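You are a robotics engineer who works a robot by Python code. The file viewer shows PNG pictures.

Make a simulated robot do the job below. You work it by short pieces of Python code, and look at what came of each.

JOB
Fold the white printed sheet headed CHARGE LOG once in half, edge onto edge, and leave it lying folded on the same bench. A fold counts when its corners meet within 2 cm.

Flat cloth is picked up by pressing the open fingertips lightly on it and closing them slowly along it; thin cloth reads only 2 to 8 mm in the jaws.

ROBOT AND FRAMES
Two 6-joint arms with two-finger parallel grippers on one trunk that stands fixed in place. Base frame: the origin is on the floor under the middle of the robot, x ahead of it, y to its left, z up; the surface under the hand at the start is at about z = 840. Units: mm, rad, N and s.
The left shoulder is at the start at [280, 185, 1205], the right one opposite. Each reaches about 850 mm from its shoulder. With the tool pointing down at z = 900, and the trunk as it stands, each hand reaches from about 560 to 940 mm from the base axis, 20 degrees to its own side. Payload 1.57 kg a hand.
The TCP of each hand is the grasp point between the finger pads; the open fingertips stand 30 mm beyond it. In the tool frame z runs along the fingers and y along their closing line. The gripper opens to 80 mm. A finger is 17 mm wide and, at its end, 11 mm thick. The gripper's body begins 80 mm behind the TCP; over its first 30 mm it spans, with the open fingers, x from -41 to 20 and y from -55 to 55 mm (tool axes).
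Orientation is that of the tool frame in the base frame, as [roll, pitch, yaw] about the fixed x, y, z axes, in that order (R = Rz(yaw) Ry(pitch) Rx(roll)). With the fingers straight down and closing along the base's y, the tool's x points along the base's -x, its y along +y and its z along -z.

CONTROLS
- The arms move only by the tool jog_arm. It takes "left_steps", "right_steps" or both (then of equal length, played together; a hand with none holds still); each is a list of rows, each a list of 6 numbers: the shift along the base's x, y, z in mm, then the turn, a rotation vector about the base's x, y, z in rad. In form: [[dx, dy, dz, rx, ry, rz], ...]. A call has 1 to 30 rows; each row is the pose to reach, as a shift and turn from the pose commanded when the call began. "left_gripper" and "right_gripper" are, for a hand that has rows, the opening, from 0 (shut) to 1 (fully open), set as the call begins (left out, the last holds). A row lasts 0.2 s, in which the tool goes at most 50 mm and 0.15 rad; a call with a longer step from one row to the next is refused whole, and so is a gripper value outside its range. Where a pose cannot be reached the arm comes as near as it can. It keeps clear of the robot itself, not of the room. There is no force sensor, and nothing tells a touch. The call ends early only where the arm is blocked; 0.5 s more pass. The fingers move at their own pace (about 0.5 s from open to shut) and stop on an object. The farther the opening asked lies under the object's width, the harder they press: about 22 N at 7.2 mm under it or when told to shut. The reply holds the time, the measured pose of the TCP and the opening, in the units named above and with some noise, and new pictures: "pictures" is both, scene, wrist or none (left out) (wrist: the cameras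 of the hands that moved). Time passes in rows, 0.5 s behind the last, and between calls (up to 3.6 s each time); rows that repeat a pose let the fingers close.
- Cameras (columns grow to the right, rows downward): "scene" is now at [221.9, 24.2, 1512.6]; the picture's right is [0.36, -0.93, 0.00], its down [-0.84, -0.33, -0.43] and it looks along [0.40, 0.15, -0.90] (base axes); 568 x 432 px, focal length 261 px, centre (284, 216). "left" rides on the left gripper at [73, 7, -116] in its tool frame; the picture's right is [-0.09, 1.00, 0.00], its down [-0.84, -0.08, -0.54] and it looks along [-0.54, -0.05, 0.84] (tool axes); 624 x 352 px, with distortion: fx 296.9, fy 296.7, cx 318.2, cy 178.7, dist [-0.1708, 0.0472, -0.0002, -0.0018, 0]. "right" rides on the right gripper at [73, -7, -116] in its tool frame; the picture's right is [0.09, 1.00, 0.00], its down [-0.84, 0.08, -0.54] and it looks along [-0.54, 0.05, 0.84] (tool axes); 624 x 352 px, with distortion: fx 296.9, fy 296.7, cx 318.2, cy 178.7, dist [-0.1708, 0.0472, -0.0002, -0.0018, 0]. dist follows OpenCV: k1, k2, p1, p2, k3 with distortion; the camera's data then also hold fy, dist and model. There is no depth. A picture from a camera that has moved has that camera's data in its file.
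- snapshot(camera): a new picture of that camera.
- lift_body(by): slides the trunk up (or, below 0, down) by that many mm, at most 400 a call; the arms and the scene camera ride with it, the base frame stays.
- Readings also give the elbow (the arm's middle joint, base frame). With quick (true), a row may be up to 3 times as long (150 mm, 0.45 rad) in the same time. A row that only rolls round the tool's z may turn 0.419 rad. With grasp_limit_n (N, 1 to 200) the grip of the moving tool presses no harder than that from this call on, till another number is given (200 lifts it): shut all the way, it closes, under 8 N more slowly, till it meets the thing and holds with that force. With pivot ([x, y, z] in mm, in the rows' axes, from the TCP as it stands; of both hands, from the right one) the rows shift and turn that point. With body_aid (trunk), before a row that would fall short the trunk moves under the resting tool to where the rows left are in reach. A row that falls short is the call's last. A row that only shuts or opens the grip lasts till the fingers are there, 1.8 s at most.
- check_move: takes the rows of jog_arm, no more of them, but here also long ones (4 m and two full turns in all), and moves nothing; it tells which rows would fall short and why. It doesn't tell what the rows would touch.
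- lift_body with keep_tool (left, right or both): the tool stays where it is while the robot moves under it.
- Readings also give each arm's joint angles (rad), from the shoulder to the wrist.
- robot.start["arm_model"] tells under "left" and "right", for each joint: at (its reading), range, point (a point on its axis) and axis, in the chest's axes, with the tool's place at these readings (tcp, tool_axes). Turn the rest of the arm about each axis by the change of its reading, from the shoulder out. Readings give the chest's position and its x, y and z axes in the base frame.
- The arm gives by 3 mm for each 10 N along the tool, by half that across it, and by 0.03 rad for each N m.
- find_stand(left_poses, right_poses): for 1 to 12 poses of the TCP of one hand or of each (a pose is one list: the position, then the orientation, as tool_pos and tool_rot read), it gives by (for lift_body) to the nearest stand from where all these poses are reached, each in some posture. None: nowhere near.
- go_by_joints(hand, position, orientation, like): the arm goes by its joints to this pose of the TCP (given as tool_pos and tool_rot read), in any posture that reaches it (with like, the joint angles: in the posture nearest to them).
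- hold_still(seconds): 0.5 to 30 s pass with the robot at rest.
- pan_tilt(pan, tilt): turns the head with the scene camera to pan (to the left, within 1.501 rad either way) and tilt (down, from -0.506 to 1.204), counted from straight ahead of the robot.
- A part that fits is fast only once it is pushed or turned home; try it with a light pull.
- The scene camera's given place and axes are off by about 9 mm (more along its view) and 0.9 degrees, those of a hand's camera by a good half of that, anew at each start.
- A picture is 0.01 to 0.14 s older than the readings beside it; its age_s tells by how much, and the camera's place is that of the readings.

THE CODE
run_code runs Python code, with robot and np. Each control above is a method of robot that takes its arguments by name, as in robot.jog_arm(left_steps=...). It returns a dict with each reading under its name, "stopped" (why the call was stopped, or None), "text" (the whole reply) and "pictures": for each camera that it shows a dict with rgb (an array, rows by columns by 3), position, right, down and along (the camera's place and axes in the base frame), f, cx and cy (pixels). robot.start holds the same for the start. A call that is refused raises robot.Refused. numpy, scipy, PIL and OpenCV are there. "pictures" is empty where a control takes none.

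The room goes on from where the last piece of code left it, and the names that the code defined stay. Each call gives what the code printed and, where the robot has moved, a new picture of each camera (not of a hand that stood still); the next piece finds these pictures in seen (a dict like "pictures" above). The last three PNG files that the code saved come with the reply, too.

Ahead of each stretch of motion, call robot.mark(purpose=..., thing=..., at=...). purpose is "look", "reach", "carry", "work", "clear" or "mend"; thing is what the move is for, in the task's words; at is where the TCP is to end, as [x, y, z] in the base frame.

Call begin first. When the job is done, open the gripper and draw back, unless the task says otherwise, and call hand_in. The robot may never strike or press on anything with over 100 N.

Request:
begin()

```text
The code runs in /workdir/runs/start0.
time: 0.0
left_tool_pos: [438.3, 422.1, 1159.3]
left_tool_rot: [3.141, 0.0, 3.141]
left_opening: 79.8
left_joint angles: [0.981, -0.007, 0.0, 2.236, 0.0, 0.911, -0.981]
left_elbow: [298.8, 209.6, 1533.6]
right_tool_pos: [609.4, 3.9, 1132.0]
right_tool_rot: [3.141, -0.001, 3.141]
right_opening: 80.0
right_joint angles: [-0.525, 0.293, 0.0, 1.943, 0.0, 0.906, 0.525]
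right_elbow: [388.9, -119.1, 1509.7]
trunk travel left (down, up): [-800.0, 190.0]
chest position: [281.2, -0.0, 1205.6]
chest axes: [[1.0, 0.0002, -0.0001], [-0.0002, 1.0, 0.0], [0.0001, 0.0, 1.0]]
head pan, tilt: [0.37, 1.131]
at 0 s; pictures: scene, right, left
```

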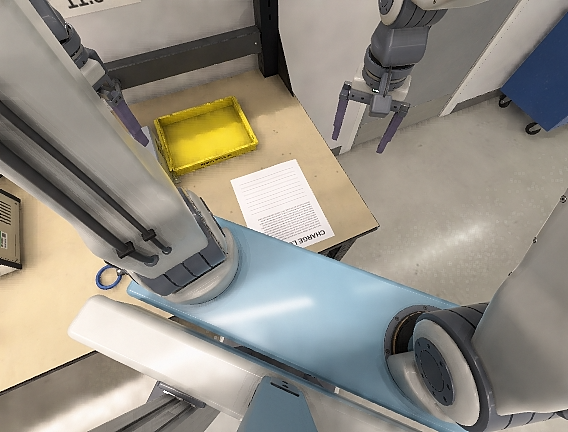

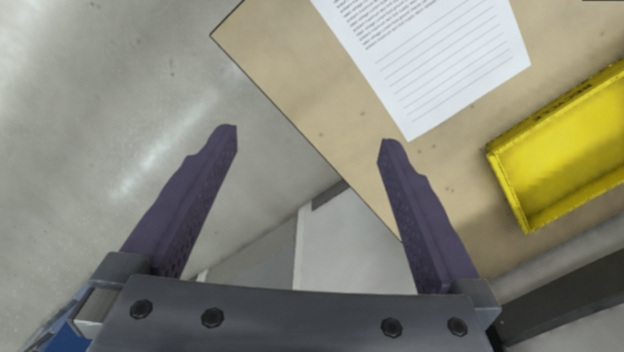

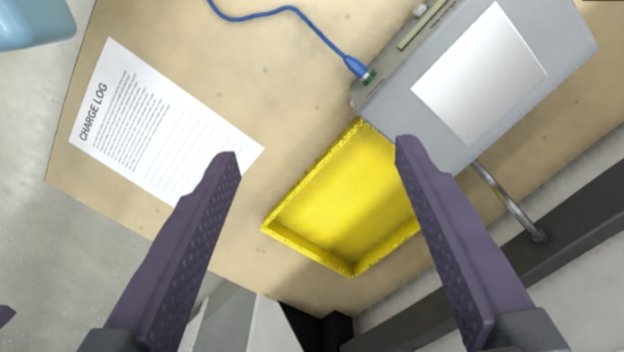

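```python
import numpy as np, cv2
from PIL import Image
S=robot.start
print(S.keys())
for k,p in S['pictures'].items():
    print(k,{a:(b if a!='rgb' else b.shape) for a,b in p.items()})
    Image.fromarray(p['rgb']).resize((p['rgb'].shape[1]*3,p['rgb'].shape[0]*3),Image.LANCZOS).save(f'{k}0.png')
print(S['arm_model'])
```

```text
dict_keys(['stopped', 'text', 'time', 'left_tool_pos', 'left_tool_rot', 'left_opening', 'left_joint angles', 'left_elbow', 'right_tool_pos', 'right_tool_rot', 'right_opening', 'right_joint angles', 'right_elbow', 'trunk travel left (down, up)', 'chest position', 'chest axes', 'head pan, tilt', 'pictures', 'arm_model'])
scene {'position': array([ 221.9,   24.2, 1512.6]), 'right': array([ 0.3624, -0.932 ,  0.    ]), 'down': array([-0.8433, -0.3279, -0.4259]), 'along': array([ 0.3969,  0.1543, -0.9048]), 'f': 260.8, 'cx': 284.0, 'cy': 216.0, 'age_s': 0.033, 'rgb': (432, 568, 3)}
right {'position': array([ 535.9,   -1.4, 1248.3]), 'right': array([-9.260e-02,  9.957e-01,  1.000e-04]), 'down': array([0.8376, 0.0779, 0.5406]), 'along': array([ 0.5383,  0.0501, -0.8412]), 'f': 296.9, 'cx': 318.2, 'cy': 178.7, 'fy': 296.7, 'dist': array([-0.1708,  0.0472, -0.0002, -0.0018,  0.    ]), 'model': 'radial', 'age_s': 0.043, 'rgb': (352, 624, 3)}
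left {'position': array([ 365.8,  427.7, 1275.4]), 'right': array([9.080e-02, 9.959e-01, 1.000e-04]), 'down': array([ 0.8371, -0.0764,  0.5417]), 'along': array([ 0.5395, -0.0491, -0.8406]), 'f': 296.9, 'cx': 318.2, 'cy': 178.7, 'fy': 296.7, 'dist': array([-0.1708,  0.0472, -0.0002, -0.0018,  0.    ]), 'model': 'radial', 'age_s': 0.021, 'rgb': (352, 624, 3)}
{'left': {'at': [0.98018, -0.00611, 0.0, 2.23577, -0.00017, 0.91176, -0.98], 'range': [[-1.95477, 1.95477], [-0.31416, 2.70526], [0.0, 0.0], [0.03491, 2.56563], [-2.86234, 2.86234], [-2.00713, 2.00713], [-3.00197, 3.00197]], 'point': [[-0.1, 184.9, -99.9], [-0.1, 184.9, 0.1], [-0.4, 184.4, 98.7], [18.5, 212.7, 328.9], [71.7, 292.0, 299.9], [158.9, 422.2, 178.6], [158.9, 422.2, 108.6]], 'axis': [[-0.0001, 0.0, 1.0], [-0.8306, 0.5568, 0.0], [0.0, 0.0, 0.0], [-0.8306, 0.5568, 0.0], [-0.4403, -0.6569, 0.6121], [-0.8306, 0.5569, 0.0001], [-0.0001, -0.0003, 1.0]], 'slides': [False, False, False, False, False, False, False], 'tcp': [158.9, 422.2, -46.4], 'tool_axes': [[-1.0, -0.0002, -0.0001], [-0.0002, 1.0, 0.0003], [0.0001, 0.0003, -1.0]]}, 'right': {'at': [-0.52482, 0.29252, 0.0, 1.94325, 0.0, 0.90565, 0.52465], 'range': [[-1.95477, 1.95477], [-0.31416, 2.70526], [0.0, 0.0], [0.03491, 2.56563], [-2.86234, 2.86234], [-2.00713, 2.00713], [-3.00197, 3.00197]], 'point': [[-0.1, -185.1, -99.9], [-0.1, -185.1, 0.1], [24.5, -170.8, 94.5], [111.3, -120.6, 304.5], [193.8, -72.8, 274.9], [328.7, 5.3, 152.7], [328.7, 5.3, 82.7]], 'axis': [[0.0001, 0.0, -1.0], [-0.5011, 0.8654, 0.0], [0.0, 0.0, 0.0], [-0.5011, 0.8654, 0.0], [0.681, 0.3944, -0.617], [-0.5012, 0.8654, 0.0], [0.0002, 0.0001, -1.0]], 'slides': [False, False, False, False, False, False, False], 'tcp': [328.7, 5.4, -72.3], 'tool_axes': [[-1.0, -0.0003, -0.0002], [-0.0003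, 1.0, 0.0001], [0.0002, 0.0001, -1.0]]}}
at 0 s; pictures: scene0.png, right0.png, left0.png
```

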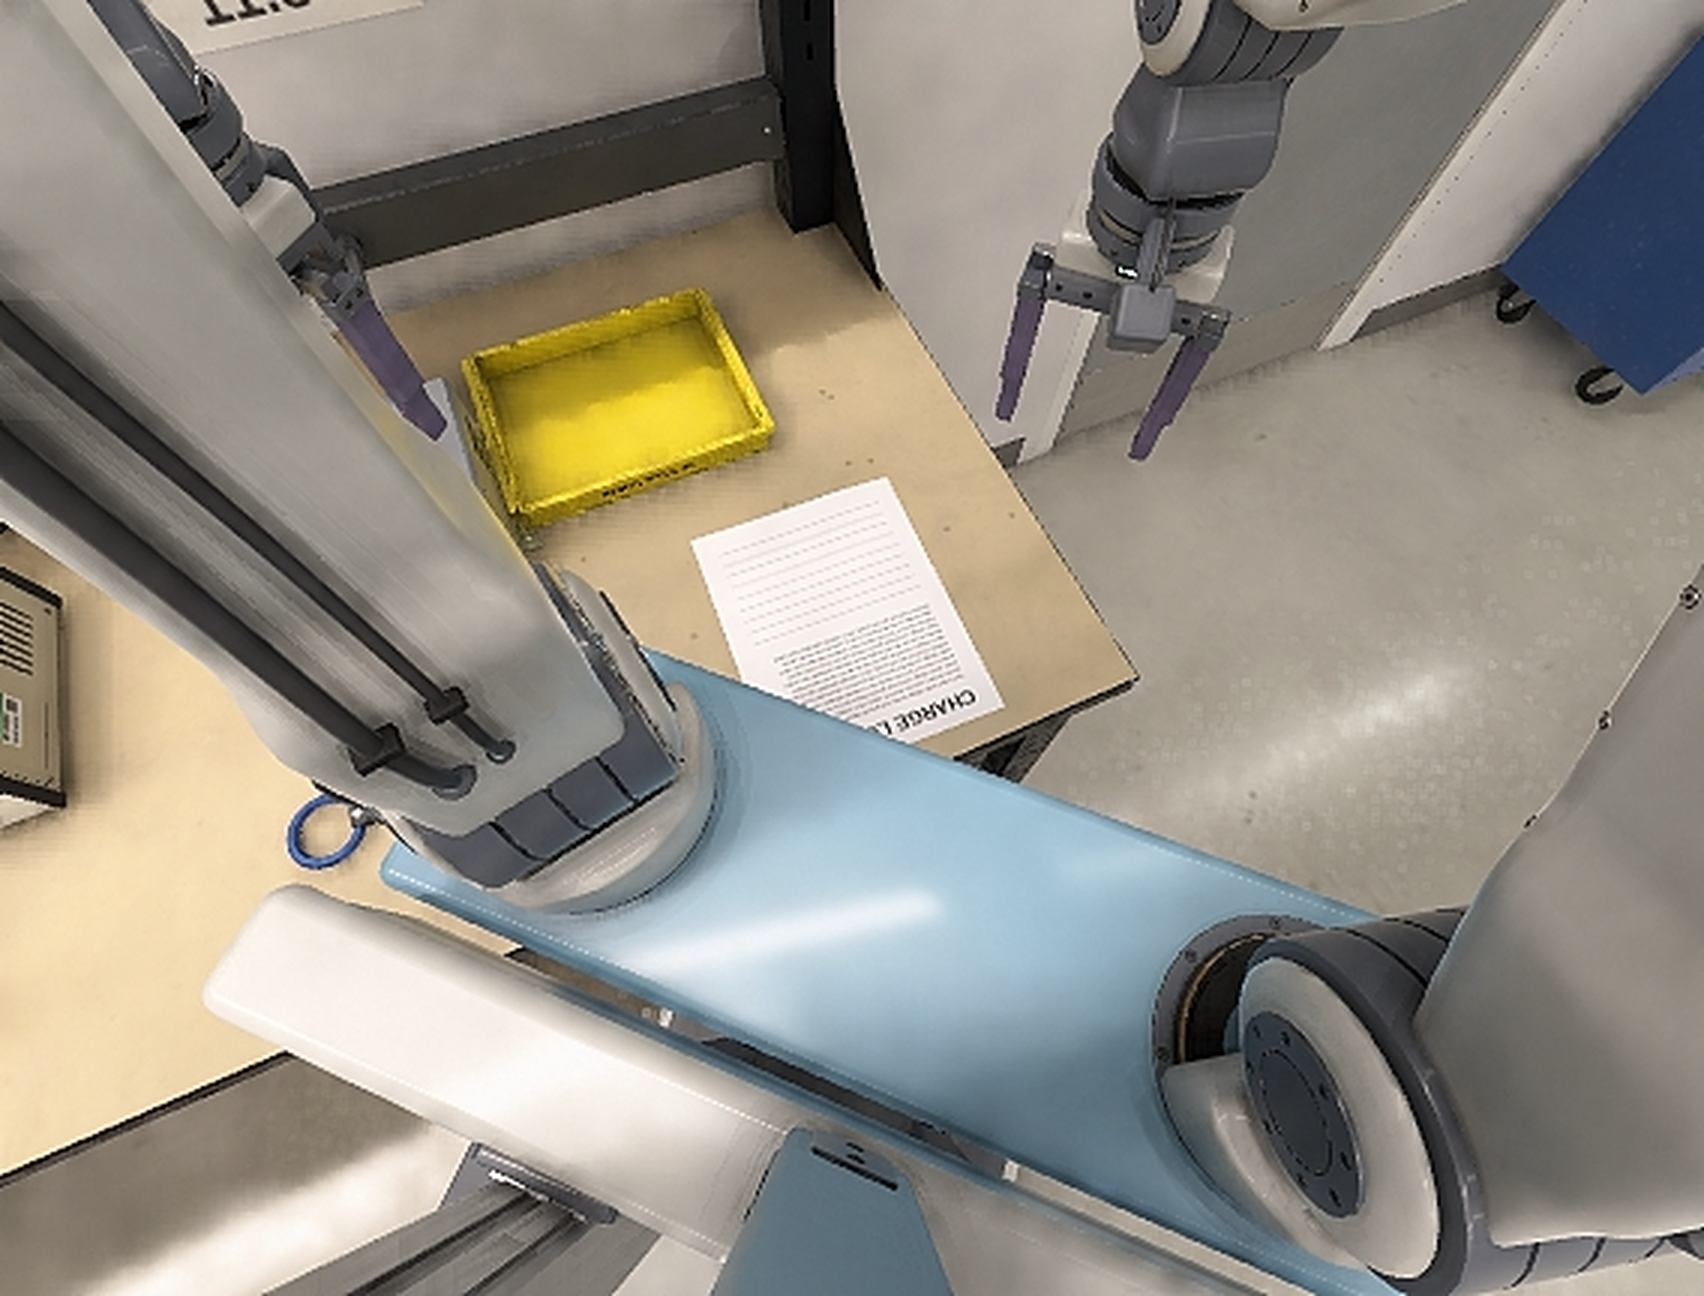

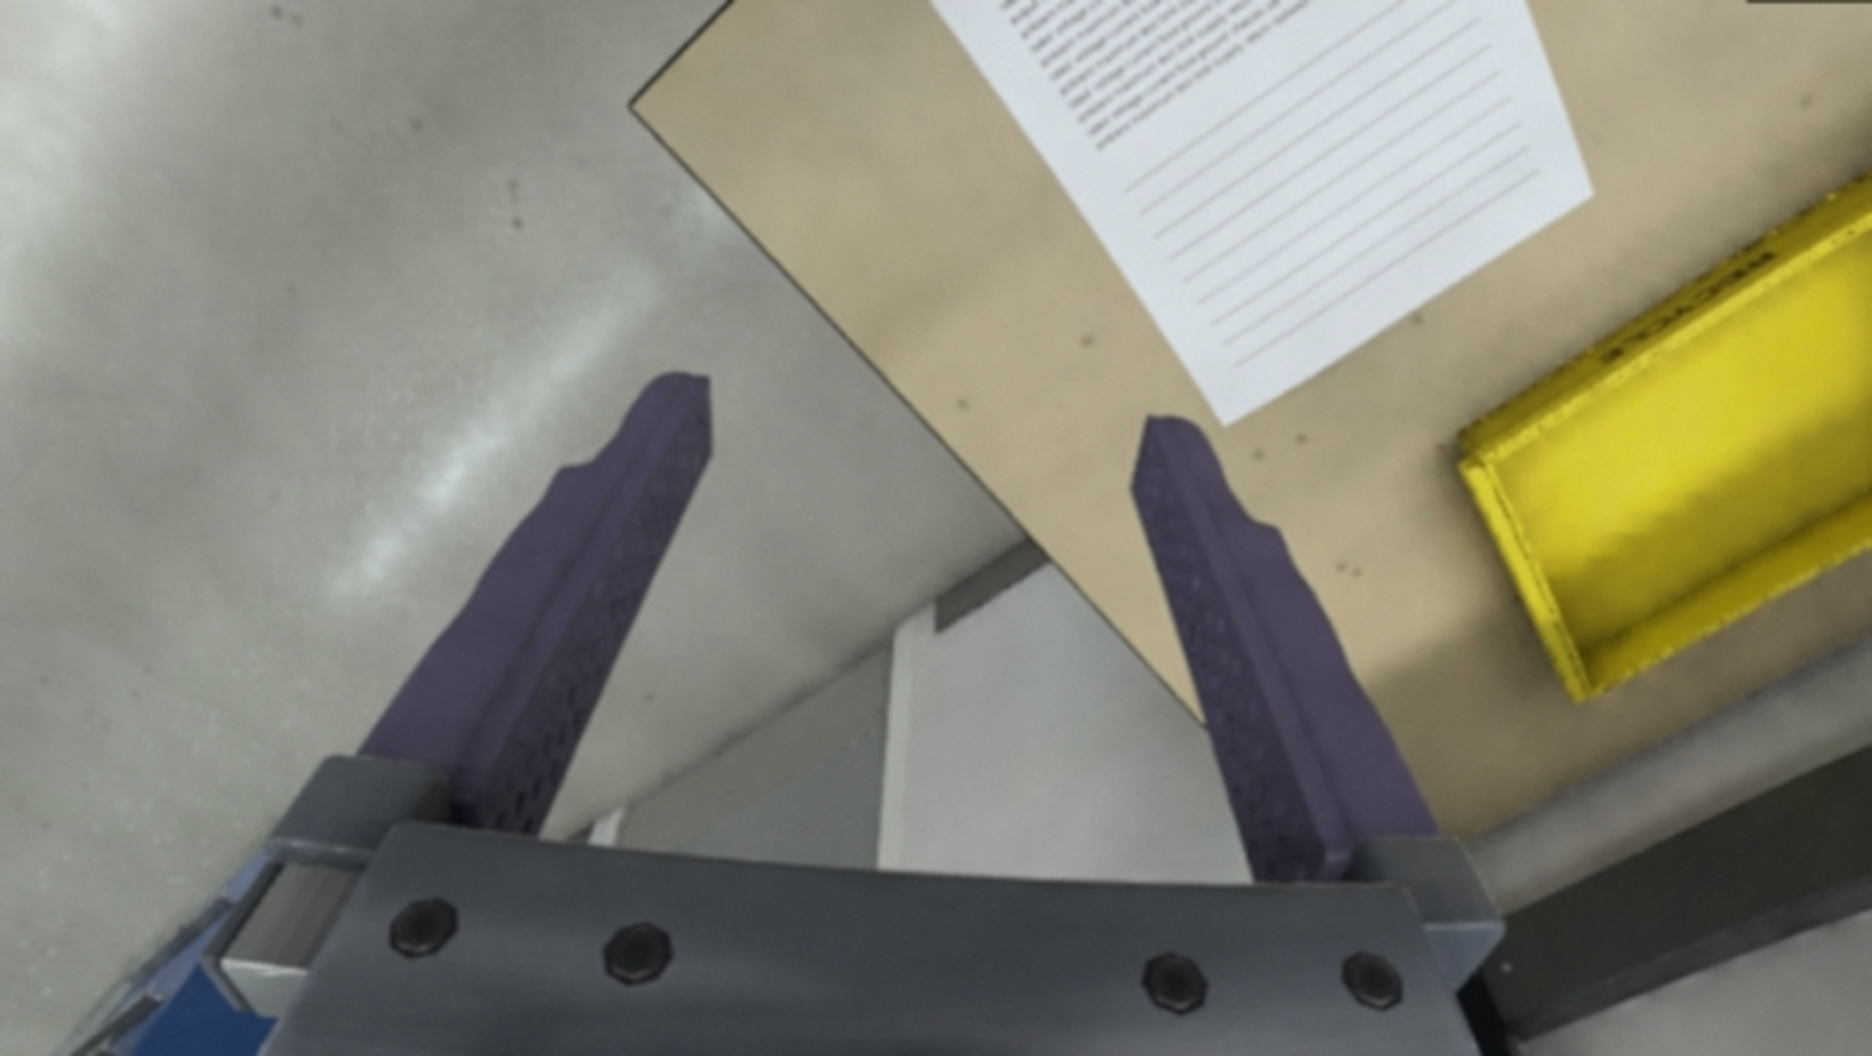

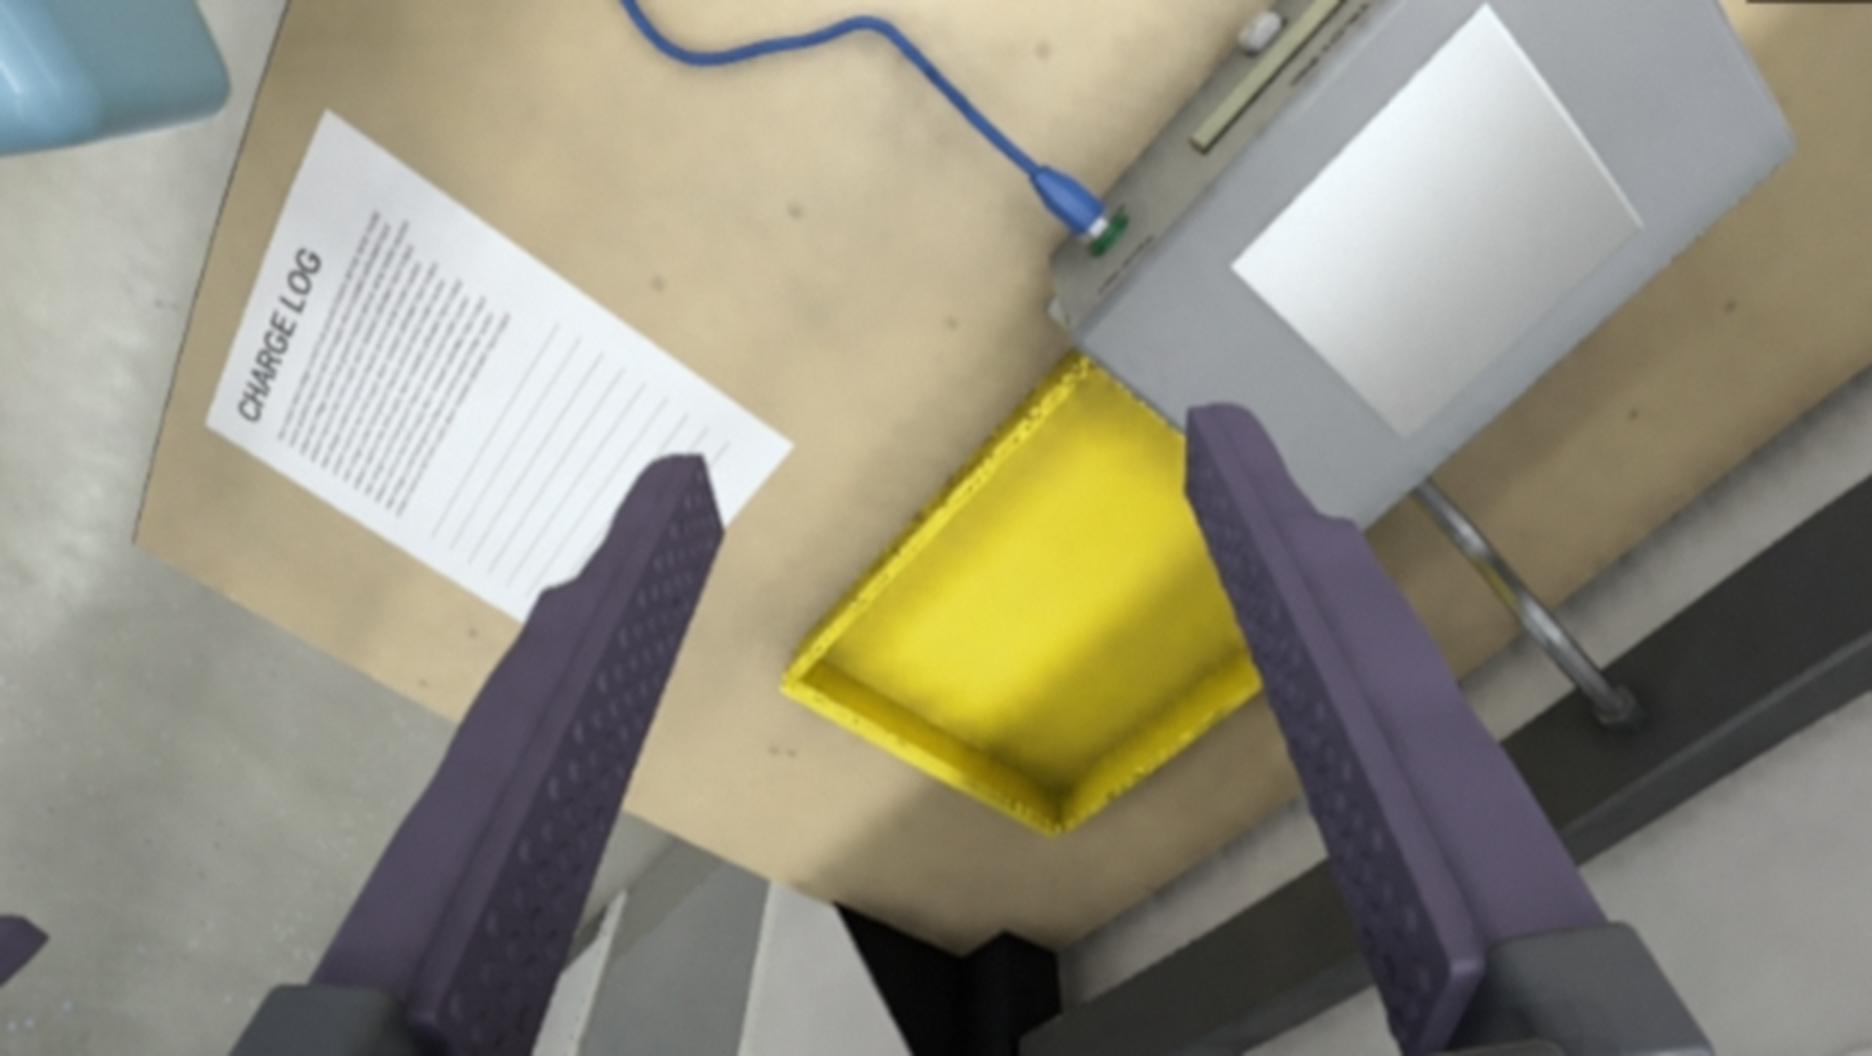

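```python
def ray(p,u,v):
    if 'dist' in p:
        K=np.array([[p['f'],0,p['cx']],[0,p['fy'],p['cy']],[0,0,1]])
        x,y=cv2.undistortPointsIter(np.array([[[u,v]]],float),K,np.array(p['dist']),None,None,(3,100,1e-9))[0,0]
    else:
        x,y=(u-p['cx'])/p['f'],(v-p['cy'])/p['f']
    d=np.array(p['along'])+x*np.array(p['right'])+y*np.array(p['down'])
    return np.array(p['position'],float),d/np.linalg.norm(d)
def onz(p,u,v,z):
    o,d=ray(p,u,v); return o+d*(z-o[2])/d[2]
def tri(rs):
    A=np.zeros((3,3));b=np.zeros(3)
    for o,d in rs:
        M=np.eye(3)-np.outer(d,d);A+=M;b+=M@o
    x=np.linalg.solve(A,b)
    return x,[round(float(np.linalg.norm(np.cross(x-o,d))),1) for o,d in rs]
def proj(p,X):
    X=np.atleast_2d(X)-np.array(p['position'])
    c=np.stack([X@p['right'],X@p['down'],X@p['along']],1)
    if 'dist' in p:
        K=np.array([[p['f'],0,p['cx']],[0,p['fy'],p['cy']],[0,0,1]])
        return cv2.projectPoints(c,np.zeros(3),np.zeros(3),K,np.array(p['dist']))[0][:,0]
    return c[:,:2]/c[:,2:]*p['f']+[p['cx'],p['cy']]
np.set_printoptions(precision=1,suppress=True)
P0=S['pictures']
obs={'A':{'scene':(692,541),'right':(1593,193),'left':(794,446)},
'B':{'scene':(887,477),'right':(1225,426)},
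'C':{'scene':(1004,706),'left':(206,425)},
'D':{'left':(327,109)},
'bc':{'scene':(1138,680),'right':(630,104),'left':(134,542)},
'tray_fr':{'scene':(773,425),'right':(1462,462),'left':(783,686)},
'tray_br':{'scene':(702,290),'right':(1580,700),'left':(1058,833)},
'tray_fl':{'scene':(512,515),'left':(1082,350)},
'spot':{'scene':(948,528),'right':(1087,341),'left':(473,632)},
'spot2':{'scene':(1011,515),'right':(963,404),'left':(423,683)},
}
f3=lambda uv:((uv[0]+.5)/3-.5,(uv[1]+.5)/3-.5)
for n,o in obs.items():
    if len(o)>1: print(n,tri([ray(P0[c],*f3(uv)) for c,uv in o.items()]))
    for c,uv in o.items(): print('   ',c,onz(P0[c],*f3(uv),840))
```

```text
A (array([573.6, 323.2, 838.7]), [12.3, 9.6, 5.7])
    scene [570.7 335.3 840. ]
    right [573.2 310.1 840. ]
    left [577.9 319.4 840. ]
B (array([740.7, 179.3, 799.2]), [9.5, 9.5])
    scene [717.8 178.3 840. ]
    right [716.8 154.5 840. ]
C (array([509.8, -10.6, 863. ]), [6.0, 6.0])
    scene [513.3 -11.3 840. ]
    left [524.6 -38.2 840. ]
    left [370.7 120.9 840. ]
bc (array([ 585. , -125.6,  853.2]), [10.4, 8.3, 6.6])
    scene [ 583.5 -120.4  840. ]
    right [ 586.9 -138.8  840. ]
    left [ 599.4 -144.8  840. ]
tray_fr (array([716.6, 292.1, 868.2]), [14.0, 14.5, 7.7])
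    scene [738.5 319.3 840. ]
    right [722.8 295.  840. ]
    left [751.4 278.3 840. ]
tray_br (array([879.2, 457. , 861.8]), [11.5, 11.0, 8.4])
    scene [898.8 483.7 840. ]
    right [890.5 465.2 840. ]
    left [919.4 455.7 840. ]
tray_fl (array([503.3, 469.8, 912.4]), [4.4, 4.4])
    scene [531.9 522.8 840. ]
    left [536.4 477.9 840. ]
spot (array([679.5,  86.1, 845.8]), [11.6, 11.4, 5.5])
    scene [679.9  97.8 840. ]
    right [679.2  75.7 840. ]
    left [690.6  78.6 840. ]
spot2 (array([717.1,  30.9, 848.5]), [11.7, 12.3, 6.4])
    scene [718.8  42.2 840. ]
    right [718.2  19.3 840. ]
    left [732.5  20.5 840. ]
at 0 s; pictures: none, as the robot has not moved
```

```python
from scipy.spatial.transform import Rotation as Rot
from scipy.optimize import least_squares
def RM(rpy): return Rot.from_euler('xyz',rpy).as_matrix()
for h in ['left','right']:
    T=np.array(S[h+'_tool_pos']);R=RM(S[h+'_tool_rot'])
    pts=np.array([[sx*8.5,sy*40,30] for sy in(-1,1) for sx in(1,-1)])
    print(h,(proj(P0[h],T+pts@R.T)+.5)*3-.5)
    print('scene',(proj(P0['scene'],T+pts@R.T)+.5)*3-.5)
def crop(p,box,s,name):
    im=Image.fromarray(p['rgb']).crop(box); im=im.resize((im.width*s,im.height*s),Image.BICUBIC); im.save(name)
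crop(P0['right'],(170,110,450,200),6,'a.png')
crop(P0['left'],(170,120,450,210),6,'b.png')
crop(P0['scene'],(310,60,430,170),10,'c.png')
for i in range(4):
    r=robot.snapshot(camera='scene'); print({k:v for k,v in r.items() if k not in('pictures','text')})
```

```text
left [[ 737.2  415.3]
 [ 756.2  495.8]
 [1180.8  378.8]
 [1177.5  462.8]]
scene [[436.  440.1]
 [451.6 420.1]
 [329.  403.8]
 [345.6 384.9]]
right [[ 727.9  383.4]
 [ 731.1  467. ]
 [1169.7  421.5]
 [1150.8  501.3]]
scene [[1148.3  458.3]
 [1153.8  439.2]
 [1030.3  423.6]
 [1037.1  405.4]]
{'stopped': None, 'taken': ''}
{'stopped': None, 'taken': ''}
{'stopped': None, 'taken': ''}
{'stopped': None, 'taken': ''}
at 0 s; pictures: a.png, b.png, c.png
```

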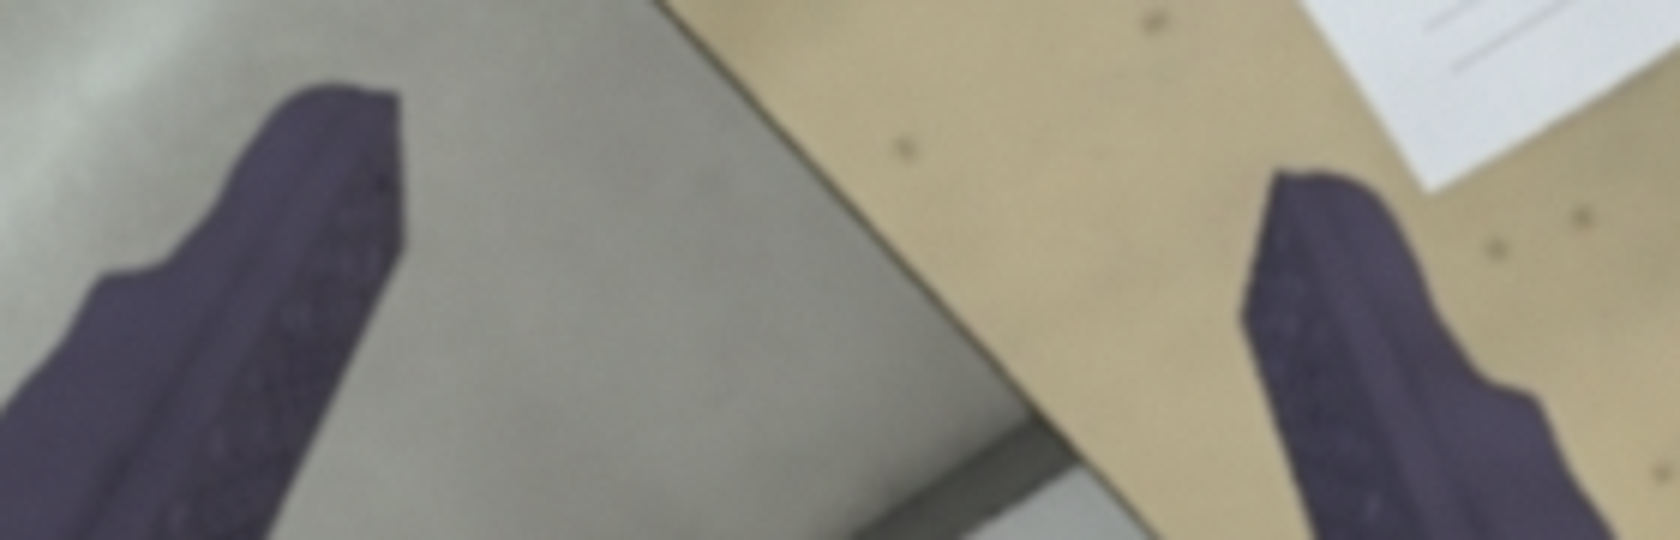

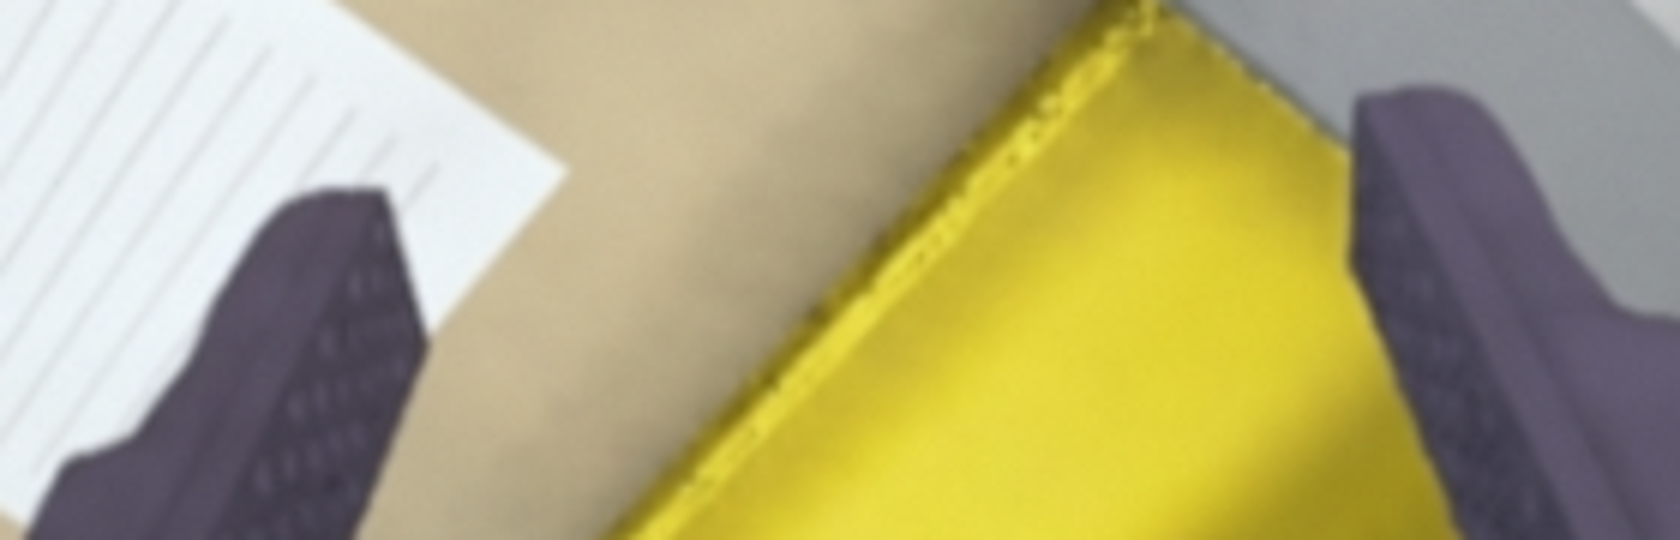

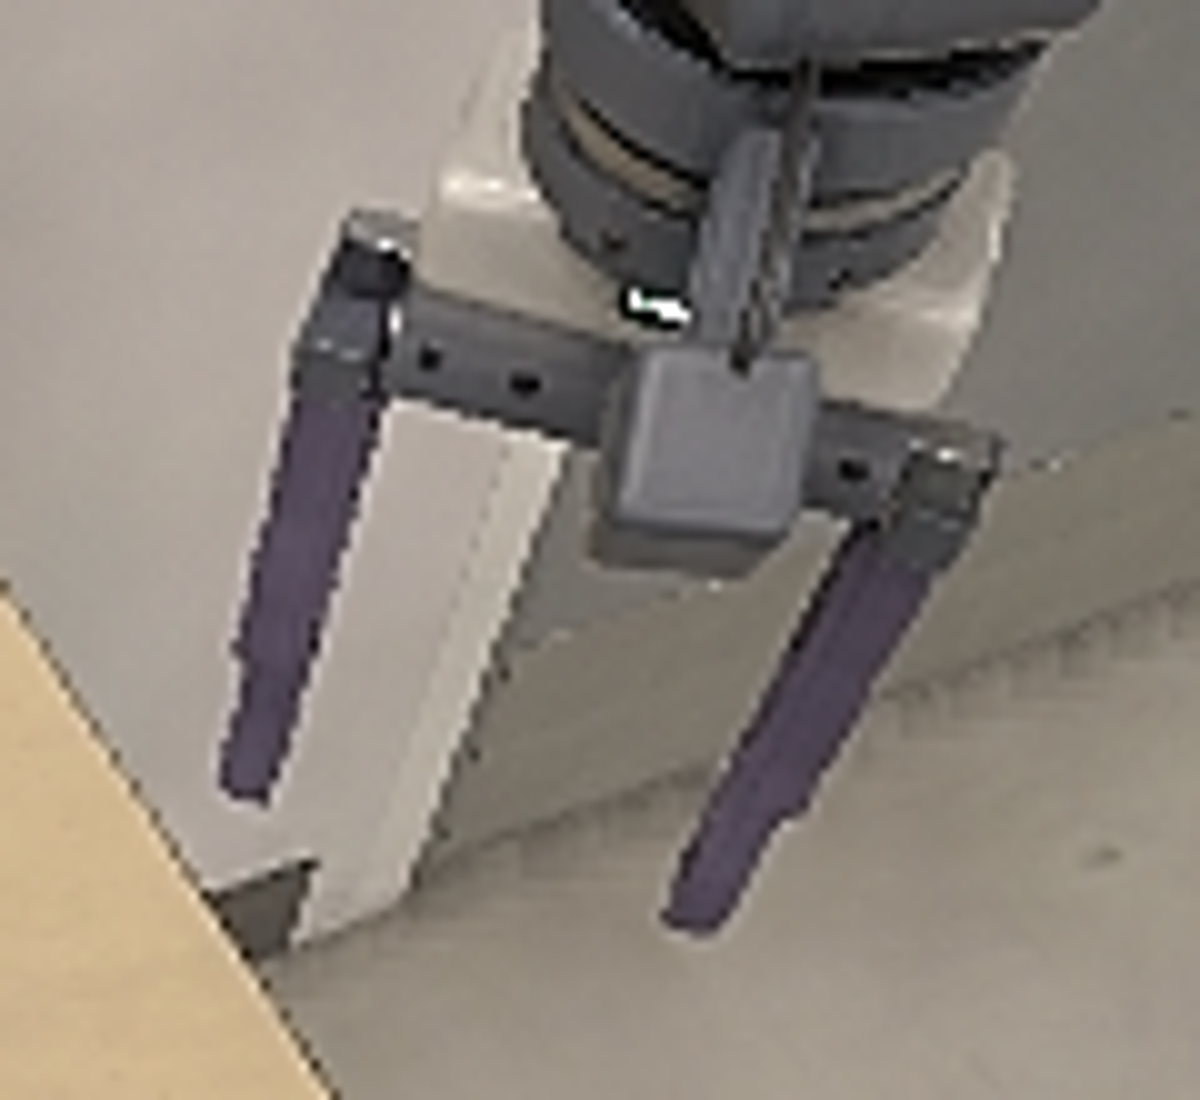

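```python
crop(P0['scene'],(100,90,180,170),12,'c.png')
def cpx(x0,y0,s,X,Y): return (x0+(X+.5)/s-.5,y0+(Y+.5)/s-.5)
def corr(p,c):
    q=dict(p); M=np.array([p['right'],p['down'],p['along']]).T
    q['position']=np.array(p['position'])+M@c[:3]
    M2=M@Rot.from_rotvec(c[3:6]).as_matrix()
    q['right'],q['down'],q['along']=M2.T
    return q
tipobs={'right':[cpx(170,110,6,*a) for a in [(399,93),(405,245),(1277,171),(1241,318)]],
        'left':[cpx(170,120,6,*a) for a in [(385,188),(429,347),(1355,98),(1346,262)]]}
scn_tip=[cpx(310,60,10,660,920),cpx(310,60,10,268,805)]
TP={h:(np.array(S[h+'_tool_pos']),RM(S[h+'_tool_rot'])) for h in['left','right']}
def sheet_c(x):
    cx,cy,a,L,W,z=x; u=np.array([np.cos(a),np.sin(a),0]);v=np.array([-np.sin(a),np.cos(a),0]);c=np.array([cx,cy,z])
    return {'A':c+u*L/2+v*W/2,'B':c+u*L/2-v*W/2,'C':c-u*L/2-v*W/2,'D':c-u*L/2+v*W/2}
free=['bc','spot','spot2'];free3=['tray_fr','tray_br']
def res(x):
    C={'scene':x[0:6],'left':x[6:12],'right':x[12:18]}
    pts=sheet_c(x[18:24]); z=x[23]
    for i,n in enumerate(free): pts[n]=np.array([x[24+2*i],x[25+2*i],z-1])
    for i,n in enumerate(free3): pts[n]=x[30+3*i:33+3*i]
    hw=x[36]
    r=[]
    Q={k:corr(P0[k],C[k]) for k in C}
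    for n,X in pts.items():
        for c,uv in obs[n].items(): r+=list((proj(Q[c],X)[0]-f3(uv))/(0.6 if n not in free3 else 2.5))
    tp=np.array([[sx*hw,sy*40,30] for sy in(-1,1) for sx in(1,-1)])
    for h in['left','right']:
        T,R=TP[h]; r+=list(((proj(Q[h],T+tp@R.T)-tipobs[h])/0.7).ravel())
    T,R=TP['right']; r+=list(((proj(Q['scene'],T+tp[[0,2]]@R.T)-scn_tip)/1.0).ravel())
    r+=list(C['scene']/[5,5,9,.01,.01,.01])
    for h in['left','right']: r+=list(C[h]/[3,3,6,.006,.006,.006])
    r+=[(z-841)/5,(hw-8)/1]
    return np.array(r)
x0=np.r_[np.zeros(18),545,145,.76,290,212,840,585,-130,680,85,717,30,716,292,868,879,457,862,8]
sol=least_squares(res,x0,x_scale='jac');x=sol.x
np.set_printoptions(precision=3,suppress=True)
print(x[:18].reshape(3,6));print(x[18:24],x[24:]);print(sol.cost, np.round(sol.fun,1))
print(np.sqrt(np.diag(np.linalg.inv(sol.jac.T@sol.jac)))[18:24])
print(sheet_c(x[18:24]))
CC={'scene':x[0:6],'left':x[6:12],'right':x[12:18]}
```

```text
[[ 7.51  -0.872 -1.729 -0.007  0.01  -0.003]
 [ 3.799 -7.267 13.654 -0.001 -0.009  0.009]
 [ 2.793  1.364 -1.04  -0.004  0.006 -0.003]]
[545.693 146.6     0.754 280.678 216.601 833.959] [ 590.599 -136.856  683.915   82.8    724.114   25.458  716.981  289.206
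  861.617  873.256  449.819  863.006    7.821]
16.8333899267819 [-0.2 -0.1  0.  -0.2 -0.1 -0.2 -0.1  0.1  0.1  0.4  0.6  0.2  0.  -0.6
  0.3  0.4 -0.7 -0.9 -0.1  0.1 -0.7 -0.2 -0.3  0.7  0.  -0.1 -0.   0.6
  0.4  0.6  0.2 -0.   0.2  0.3  0.2  0.5  0.2  0.6 -0.1 -0.4 -0.1 -0.1
 -0.  -0.1 -0.   0.   0.3 -0.3  0.2 -0.8 -0.5  0.1  0.3  0.7 -0.1 -0.
  0.1  0.3 -0.3 -0.1  0.3 -0.2  0.3 -0.2  0.6 -0.4  1.5 -0.2 -0.2 -0.7
  1.  -0.3  1.3 -2.4  2.3 -0.1 -1.4  1.4  0.9  0.5 -0.2 -0.7  1.  -0.4
 -1.4 -0.2]
[1.317 1.088 0.004 1.631 1.048 2.324]
{'A': array([573.938, 321.604, 833.959]), 'B': array([722.14 , 163.642, 833.959]), 'C': array([517.448, -28.403, 833.959]), 'D': array([369.246, 129.559, 833.959])}
at 0 s; pictures: c.png
```

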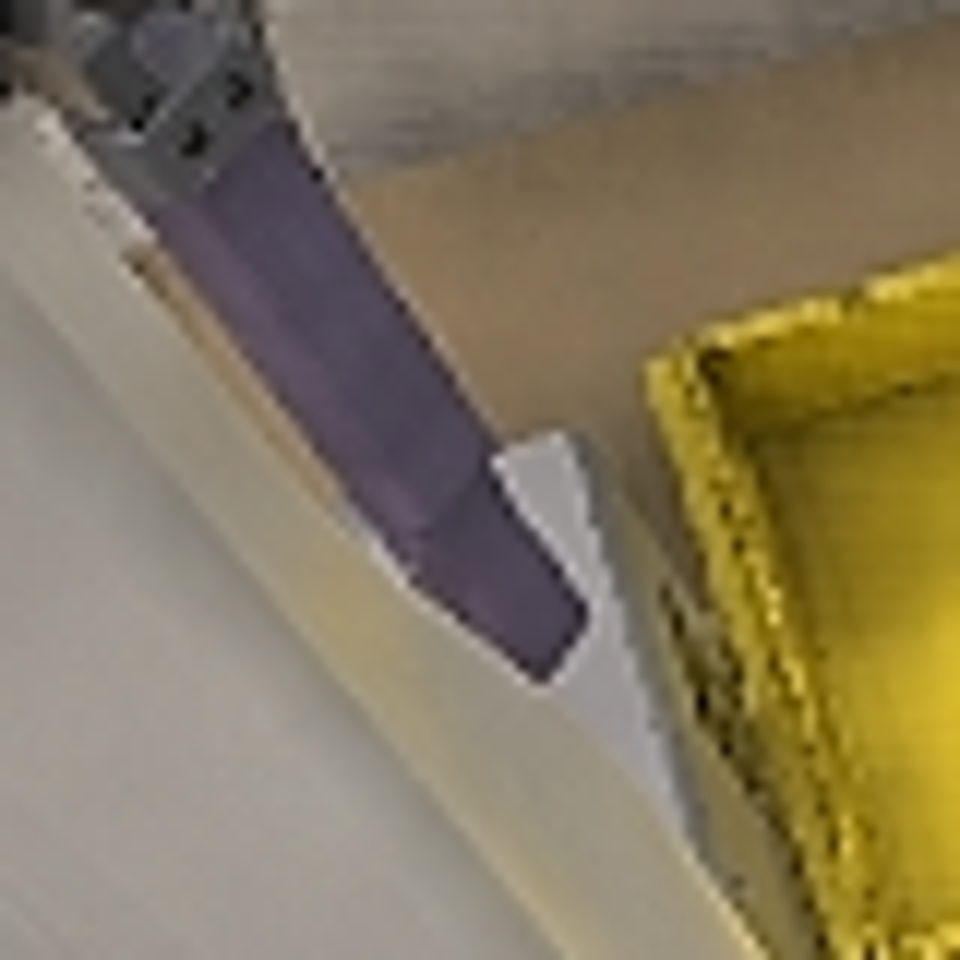

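```python
np.set_printoptions(precision=1,suppress=True)
ZT=835.5
Q0={k:corr(P0[k],CC[k]) for k in CC}
ang=x[20]; U=np.array([np.cos(ang),np.sin(ang),0]);V=np.array([-np.sin(ang),np.cos(ang),0]);Z=np.array([0,0,1.])
ctr=np.array([x[18],x[19],0])
def loc0(X): return np.array([(X-ctr)@U,(X-ctr)@V,X[2]])
for n,c,uv in [('front','left',(134,542)),('front','left',(290,0)),('front','left',(215,225)),('front','scene',(1138,680)),('front','scene',(955,757)),('front','scene',(0,1172)),('front','scene',(285,1052)),('front','right',(727,0)),
   ('side','right',(630,104)),('side','right',(1203,720)),('side','scene',(880,290)),('side','left',(770,880)),
   ('cable','left',(625,0)),('cable','left',(700,60)),('cable','left',(870,22)),('ring','scene',(325,830)),('box foot','left',(1050,260)),('tray foot','scene',(768,446)),('tray foot','scene',(535,530))]:
    X=onz(Q0[c],*f3(uv),834);print(n,c,X,loc0(X))
print('box top',tri([ray(Q0['scene'],*cpx(100,90,12,562,430)),ray(Q0['left'],*f3((1300,580)))]))
for z in (900,930,960): print(z,loc0(onz(Q0['left'],*f3((1082,345)),z)))
for z in (1000,1050,1100): print('chest corner',z,onz(Q0['left'],*f3((228,100)),z),onz(Q0['scene'],*f3((385,870)),z),onz(Q0['scene'],*f3((900,740)),z))
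AM=S['arm_model']
def fk(h,q,zs,full=False):
    m=AM[h];R=np.eye(3);t=np.zeros(3);pts=[]
    for i in range(7):
        p=np.array(m['point'][i]);a=np.array(m['axis'][i]);pts.append(R@p+t)
        if i==2: continue
        Ri=Rot.from_rotvec(a/np.linalg.norm(a)*(q[i]-m['at'][i])).as_matrix()
        t=t+R@(p-Ri@p);R=R@Ri
    off=np.array([280.5,0,zs])
    T=R@np.array(m['tcp'])+t+off;Rt=R@np.array(m['tool_axes']).T
    if full: return T,Rt,np.array(pts)+off
    return T,Rt
def ik(h,T,R,zs,q0):
    m=AM[h];idx=[0,1,3,4,5,6];rg=np.array(m['range'])[idx]
    def f(y):
        q=np.zeros(7);q[idx]=y;a,b=fk(h,q,zs)
        return np.r_[(a-T),200*Rot.from_matrix(b@R.T).as_rotvec()]
    s=least_squares(f,np.clip(np.array(q0)[idx],rg[:,0]+1e-3,rg[:,1]-1e-3),bounds=(rg[:,0],rg[:,1]))
    q=np.zeros(7);q[idx]=s.x
    return q,np.linalg.norm(s.fun)
for h in['left','right']: print(fk(h,S[h+'_joint angles'],1205.6)[0])
```

```text
front left [ 590.5 -134.7  834. ] [-159.8 -235.7  834. ]
front left [321.2 131.7 834. ] [-173.9  142.8  834. ]
front left [411.   41.2 834. ] [-170.4   15.4  834. ]
front scene [ 588.7 -138.   834. ] [-163.4 -237.   834. ]
front scene [454.   -0.1 834. ] [-167.3  -44.3  834. ]
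front scene [-95.3 549.4 834. ] [-191.8  732.3  834. ]
front scene [ 42.6 407.7 834. ] [-188.3  534.6  834. ]
front right [545.  -92.7 834. ] [-164.3 -174.   834. ]
side right [ 590.4 -136.5  834. ] [-161.1 -237.   834. ]
side right [932.  206.1 834. ] [ 322.5 -221.   834. ]
side scene [981.3 267.3 834. ] [ 400.3 -210.   834. ]
side left [948.2 222.8 834. ] [ 345.6 -219.8  834. ]
cable left [348.9 287.7 834. ] [-47.  237.6 834. ]
cable left [378.8 315.5 834. ] [ -6.2 237.4 834. ]
cable left [373.  392.8 834. ] [ 42.5 297.7 834. ]
ring scene [194.8 485.  834. ] [-24.4 486.9 834. ]
box foot left [487.5 463.7 834. ] [174.5 271.1 834. ]
tray foot scene [713.5 298.1 834. ] [226.   -4.4 834. ]
tray foot scene [526.7 476.4 834. ] [211.9 253.5 834. ]
box top (array([578. , 545.5, 977.4]), [4.2, 4.2])
900 [193.2 262.6 900. ]
930 [182.5 268.2 930. ]
960 [171.8 273.8 960. ]
chest corner 1000 [ 360.5  216.8 1000. ] [ 194.8  319.7 1000. ] [ 395.8   43.2 1000. ]
chest corner 1050 [ 361.8  258.1 1050. ] [ 197.7  290.3 1050. ] [ 379.2   40.6 1050. ]
chest corner 1100 [ 363.2  299.3 1100. ] [ 200.6  260.9 1100. ] [ 362.6   38.1 1100. ]
[ 439.3  422.4 1159.4]
[ 609.1    5.4 1133.2]
at 0 s; pictures: none, as the robot has not moved
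```

```python
from scipy.spatial.transform import Slerp
BS=np.array([U,V,Z]).T
def W(u,v,h): return ctr+U*u+V*v+Z*(ZT+h)
def L(X): return np.array([(X-ctr)@U,(X-ctr)@V,X[2]-ZT])
def Rr(th,ph,sg=1):
    th,ph=np.radians([th,ph]);d=np.array([np.cos(th),0,-np.sin(th)]);n=np.array([np.sin(th),0,np.cos(th)])
    z=np.cos(ph)*d+np.sin(ph)*np.array([0,1,0]);y=sg*n
    return BS@np.array([np.cross(y,z),y,z]).T
def Rl(tilt,az=90):
    # wrist leans toward azimuth az (from u), camera on the outer side
    t,a=np.radians([tilt,az]);e=np.array([np.cos(a),np.sin(a),0])
    z=-np.sin(t)*e-np.cos(t)*Z;xx=np.cos(t)*e-np.sin(t)*Z
    return BS@np.array([xx,np.cross(z,xx),z]).T
def tcp(tip,R): return tip-30*R[:,2]
def interp(p0,p1,n):
    sl=Slerp([0,1],Rot.from_matrix([p0[1],p1[1]]))
    return [(p0[0]+(p1[0]-p0[0])*s,sl(s).as_matrix()) for s in np.linspace(0,1,n+1)[1:]]
def follow(h,path,zs,q):
    out=[]
    for T,R in path:
        q,e=ik(h,T,R,zs,q);out.append((q,e))
    return out
def rp(u,v,h,th,ph,sg=1): R=Rr(th,ph,sg);return (tcp(W(u,v,h),R),R)
def lp(u,v,h,t,az=90): R=Rl(t,az);return (tcp(W(u,v,h),R),R)
np.set_printoptions(precision=2,suppress=True,linewidth=150)
for zs in (1265,1305):
  for ph in (25,35):
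    st=(TP['right'][0]+Z*(zs-1205.6),TP['right'][1])
    keys=[rp(-215,-25,45,45,ph),rp(-180,0,3,45,ph),rp(-185,0,80,70,ph),rp(-140,0,120,110,ph),rp(-70,0,85,135,ph),rp(-15,0,10,135,ph),rp(5,-15,35,130,ph)]
    q=S['right_joint angles'];prev=st
    print('zs',zs,'ph',ph)
    for k in keys:
        o=follow('right',interp(prev,k,8),zs,q);q=o[-1][0];prev=k
        pts=fk('right',q,zs,True)[2]
        print('  ',q[[0,1,3,4,5,6]],'err %.1f'%max(e for _,e in o),'elbow',pts[3].round(),'wrist',pts[5].round())
  st=(TP['left'][0]+Z*(zs-1205.6),TP['left'][1]);q=S['left_joint angles'];prev=st
  print('left')
  for k in [lp(75,92,40,35),lp(75,92,0,35),lp(10,92,0,35),lp(-55,92,0,35),lp(-55,135,30,35),lp(-50,60,0,35)]:
        o=follow('left',interp(prev,k,8),zs,q);q=o[-1][0];prev=k
        pts=fk('left',q,zs,True)[2]
        print('  ',q[[0,1,3,4,5,6]],'err %.1f'%max(e for _,e in o),'elbow',pts[3].round(),'wrist',pts[5].round())
```

```text
zs 1265 ph 25
   [ 0.33  1.64  2.57  2.14  1.18 -2.38] err 39.7 elbow [ 588. -290. 1208.] wrist [ 364. -214. 1035.]
   [-0.2   1.71  2.45  2.37  1.51 -2.06] err 4.0 elbow [ 594. -121. 1184.] wrist [ 369. -167. 1002.]
   [-0.41  1.07  2.57  2.27  0.78 -1.3 ] err 27.3 elbow [ 560.  -63. 1392.] wrist [ 462. -106. 1118.]
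   [-0.62  0.86  2.09  0.63  0.7   0.93] err 16.8 elbow [ 502.  -26. 1452.] wrist [ 575.   26. 1173.]
   [-0.66  1.33  1.24  0.38  1.4   1.43] err 0.0 elbow [ 539.   16. 1309.] wrist [ 688.  132. 1084.]
   [-0.67  1.88  0.23  0.39  1.82  1.61] err 1.1 elbow [ 517.    2. 1130.] wrist [ 727.  169. 1010.]
   [-0.65  1.92  0.03  0.39  1.91  1.61] err 2.9 elbow [ 518.   -6. 1121.] wrist [ 744.  165. 1045.]
zs 1265 ph 35
   [ 0.34  1.54  2.49  1.94  0.99 -2.15] err 18.2 elbow [ 591. -294. 1239.] wrist [ 398. -227. 1028.]
   [-0.01  1.65  2.35  2.09  1.21 -1.99] err 0.0 elbow [ 605. -183. 1203.] wrist [ 407. -184.  986.]
   [-0.26  1.12  2.57  2.09  0.83 -1.32] err 4.5 elbow [ 581. -104. 1376.] wrist [ 465. -135. 1109.]
   [-0.51  0.92  2.07  0.76  0.79  0.73] err 0.0 elbow [ 527.  -46. 1435.] wrist [ 596.   -7. 1152.]
   [-0.58  1.35  1.27  0.49  1.4   1.35] err 0.0 elbow [ 555.   -4. 1302.] wrist [ 702.   93. 1068.]
   [-0.6   1.84  0.38  0.51  1.74  1.54] err 0.0 elbow [ 534.  -12. 1142.] wrist [743. 131. 993.]
   [-0.58  1.7   0.57  0.49  1.65  1.46] err 0.0 elbow [ 550.  -10. 1189.] wrist [ 758.  124. 1031.]
left
   [ 0.83  1.09  2.18  1.33  0.57 -3.  ] err 46.8 elbow [ 488.  412. 1384.] wrist [ 487.  410. 1091.]
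   [ 0.83  1.23  2.06  1.32  0.57 -3.  ] err 51.5 elbow [ 497.  423. 1340.] wrist [ 491.  416. 1047.]
   [ 0.83  1.25  2.15  1.29  0.55 -3.  ] err 76.3 elbow [ 497.  424. 1334.] wrist [ 469.  393. 1043.]
   [ 0.86  1.3   2.22  1.24  0.52 -3.  ] err 101.9 elbow [ 494.  432. 1318.] wrist [ 444.  374. 1034.]
   [ 1.14  1.2   2.31  0.98  0.48 -3.  ] err 101.1 elbow [ 413.  475. 1350.] wrist [ 383.  409. 1065.]
   [ 0.64  1.27  2.23  1.46  0.54 -3.  ] err 101.0 elbow [ 541.  378. 1328.] wrist [ 485.  336. 1043.]
zs 1305 ph 25
   [ 0.29  1.73  2.47  2.18  1.21 -2.36] err 26.7 elbow [ 586. -277. 1219.] wrist [ 361. -209. 1044.]
   [-0.2   1.8   2.31  2.37  1.48 -2.02] err 0.0 elbow [ 586. -123. 1195.] wrist [ 369. -167. 1002.]
   [-0.44  1.24  2.57  2.47  0.95 -1.48] err 7.3 elbow [ 571.  -47. 1380.] wrist [ 435. -112. 1128.]
   [-0.62  0.98  2.04  0.69  0.64  0.85] err 0.0 elbow [ 519.  -14. 1458.] wrist [ 575.   26. 1173.]
   [-0.66  1.44  1.13  0.38  1.39  1.43] err 0.0 elbow [ 541.   18. 1311.] wrist [ 688.  132. 1084.]
   [-0.67  1.94  0.23  0.39  1.72  1.59] err 12.9 elbow [ 511.   -3. 1154.] wrist [ 716.  159. 1020.]
   [-0.64  1.88  0.23  0.37  1.73  1.55] err 11.9 elbow [ 522.   -4. 1171.] wrist [ 736.  158. 1052.]
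zs 1305 ph 35
   [ 0.34  1.65  2.36  1.92  0.98 -2.12] err 8.5 elbow [ 587. -293. 1243.] wrist [ 398. -227. 1028.]
   [-0.01  1.76  2.21  2.07  1.19 -1.96] err 0.0 elbow [ 597. -183. 1210.] wrist [ 407. -184.  986.]
   [-0.27  1.26  2.49  2.16  0.88 -1.41] err 0.0 elbow [ 593.  -99. 1370.] wrist [ 459. -136. 1112.]
   [-0.51  1.05  2.01  0.81  0.75  0.66] err 0.0 elbow [ 543.  -37. 1439.] wrist [ 596.   -7. 1152.]
   [-0.58  1.47  1.16  0.49  1.4   1.34] err 0.0 elbow [ 556.   -3. 1304.] wrist [ 702.   93. 1068.]
   [-0.6   1.97  0.23  0.51  1.73  1.55] err 11.3 elbow [ 520.  -22. 1145.] wrist [ 732.  122. 1003.]
   [-0.57  1.91  0.23  0.5   1.74  1.52] err 10.5 elbow [ 531.  -23. 1162.] wrist [ 753.  120. 1035.]
left
   [ 0.83  1.23  2.06  1.32  0.57 -3.  ] err 51.5 elbow [ 497.  423. 1380.] wrist [ 491.  416. 1087.]
   [ 0.83  1.37  1.94  1.31  0.58 -3.  ] err 53.9 elbow [ 501.  429. 1336.] wrist [ 492.  419. 1043.]
   [ 0.84  1.4   2.02  1.28  0.55 -3.  ] err 78.4 elbow [ 500.  431. 1326.] wrist [ 469.  397. 1036.]
   [ 0.88  1.46  2.08  1.22  0.53 -3.  ] err 103.2 elbow [ 491.  439. 1306.] wrist [ 441.  378. 1024.]
   [ 1.16  1.36  2.17  0.96  0.48 -3.  ] err 102.5 elbow [ 413.  486. 1338.] wrist [ 381.  414. 1055.]
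   [ 0.66  1.43  2.09  1.43  0.56 -3.  ] err 102.9 elbow [ 542.  387. 1317.] wrist [ 483.  341. 1033.]
at 0 s; pictures: none, as the robot has not moved
```

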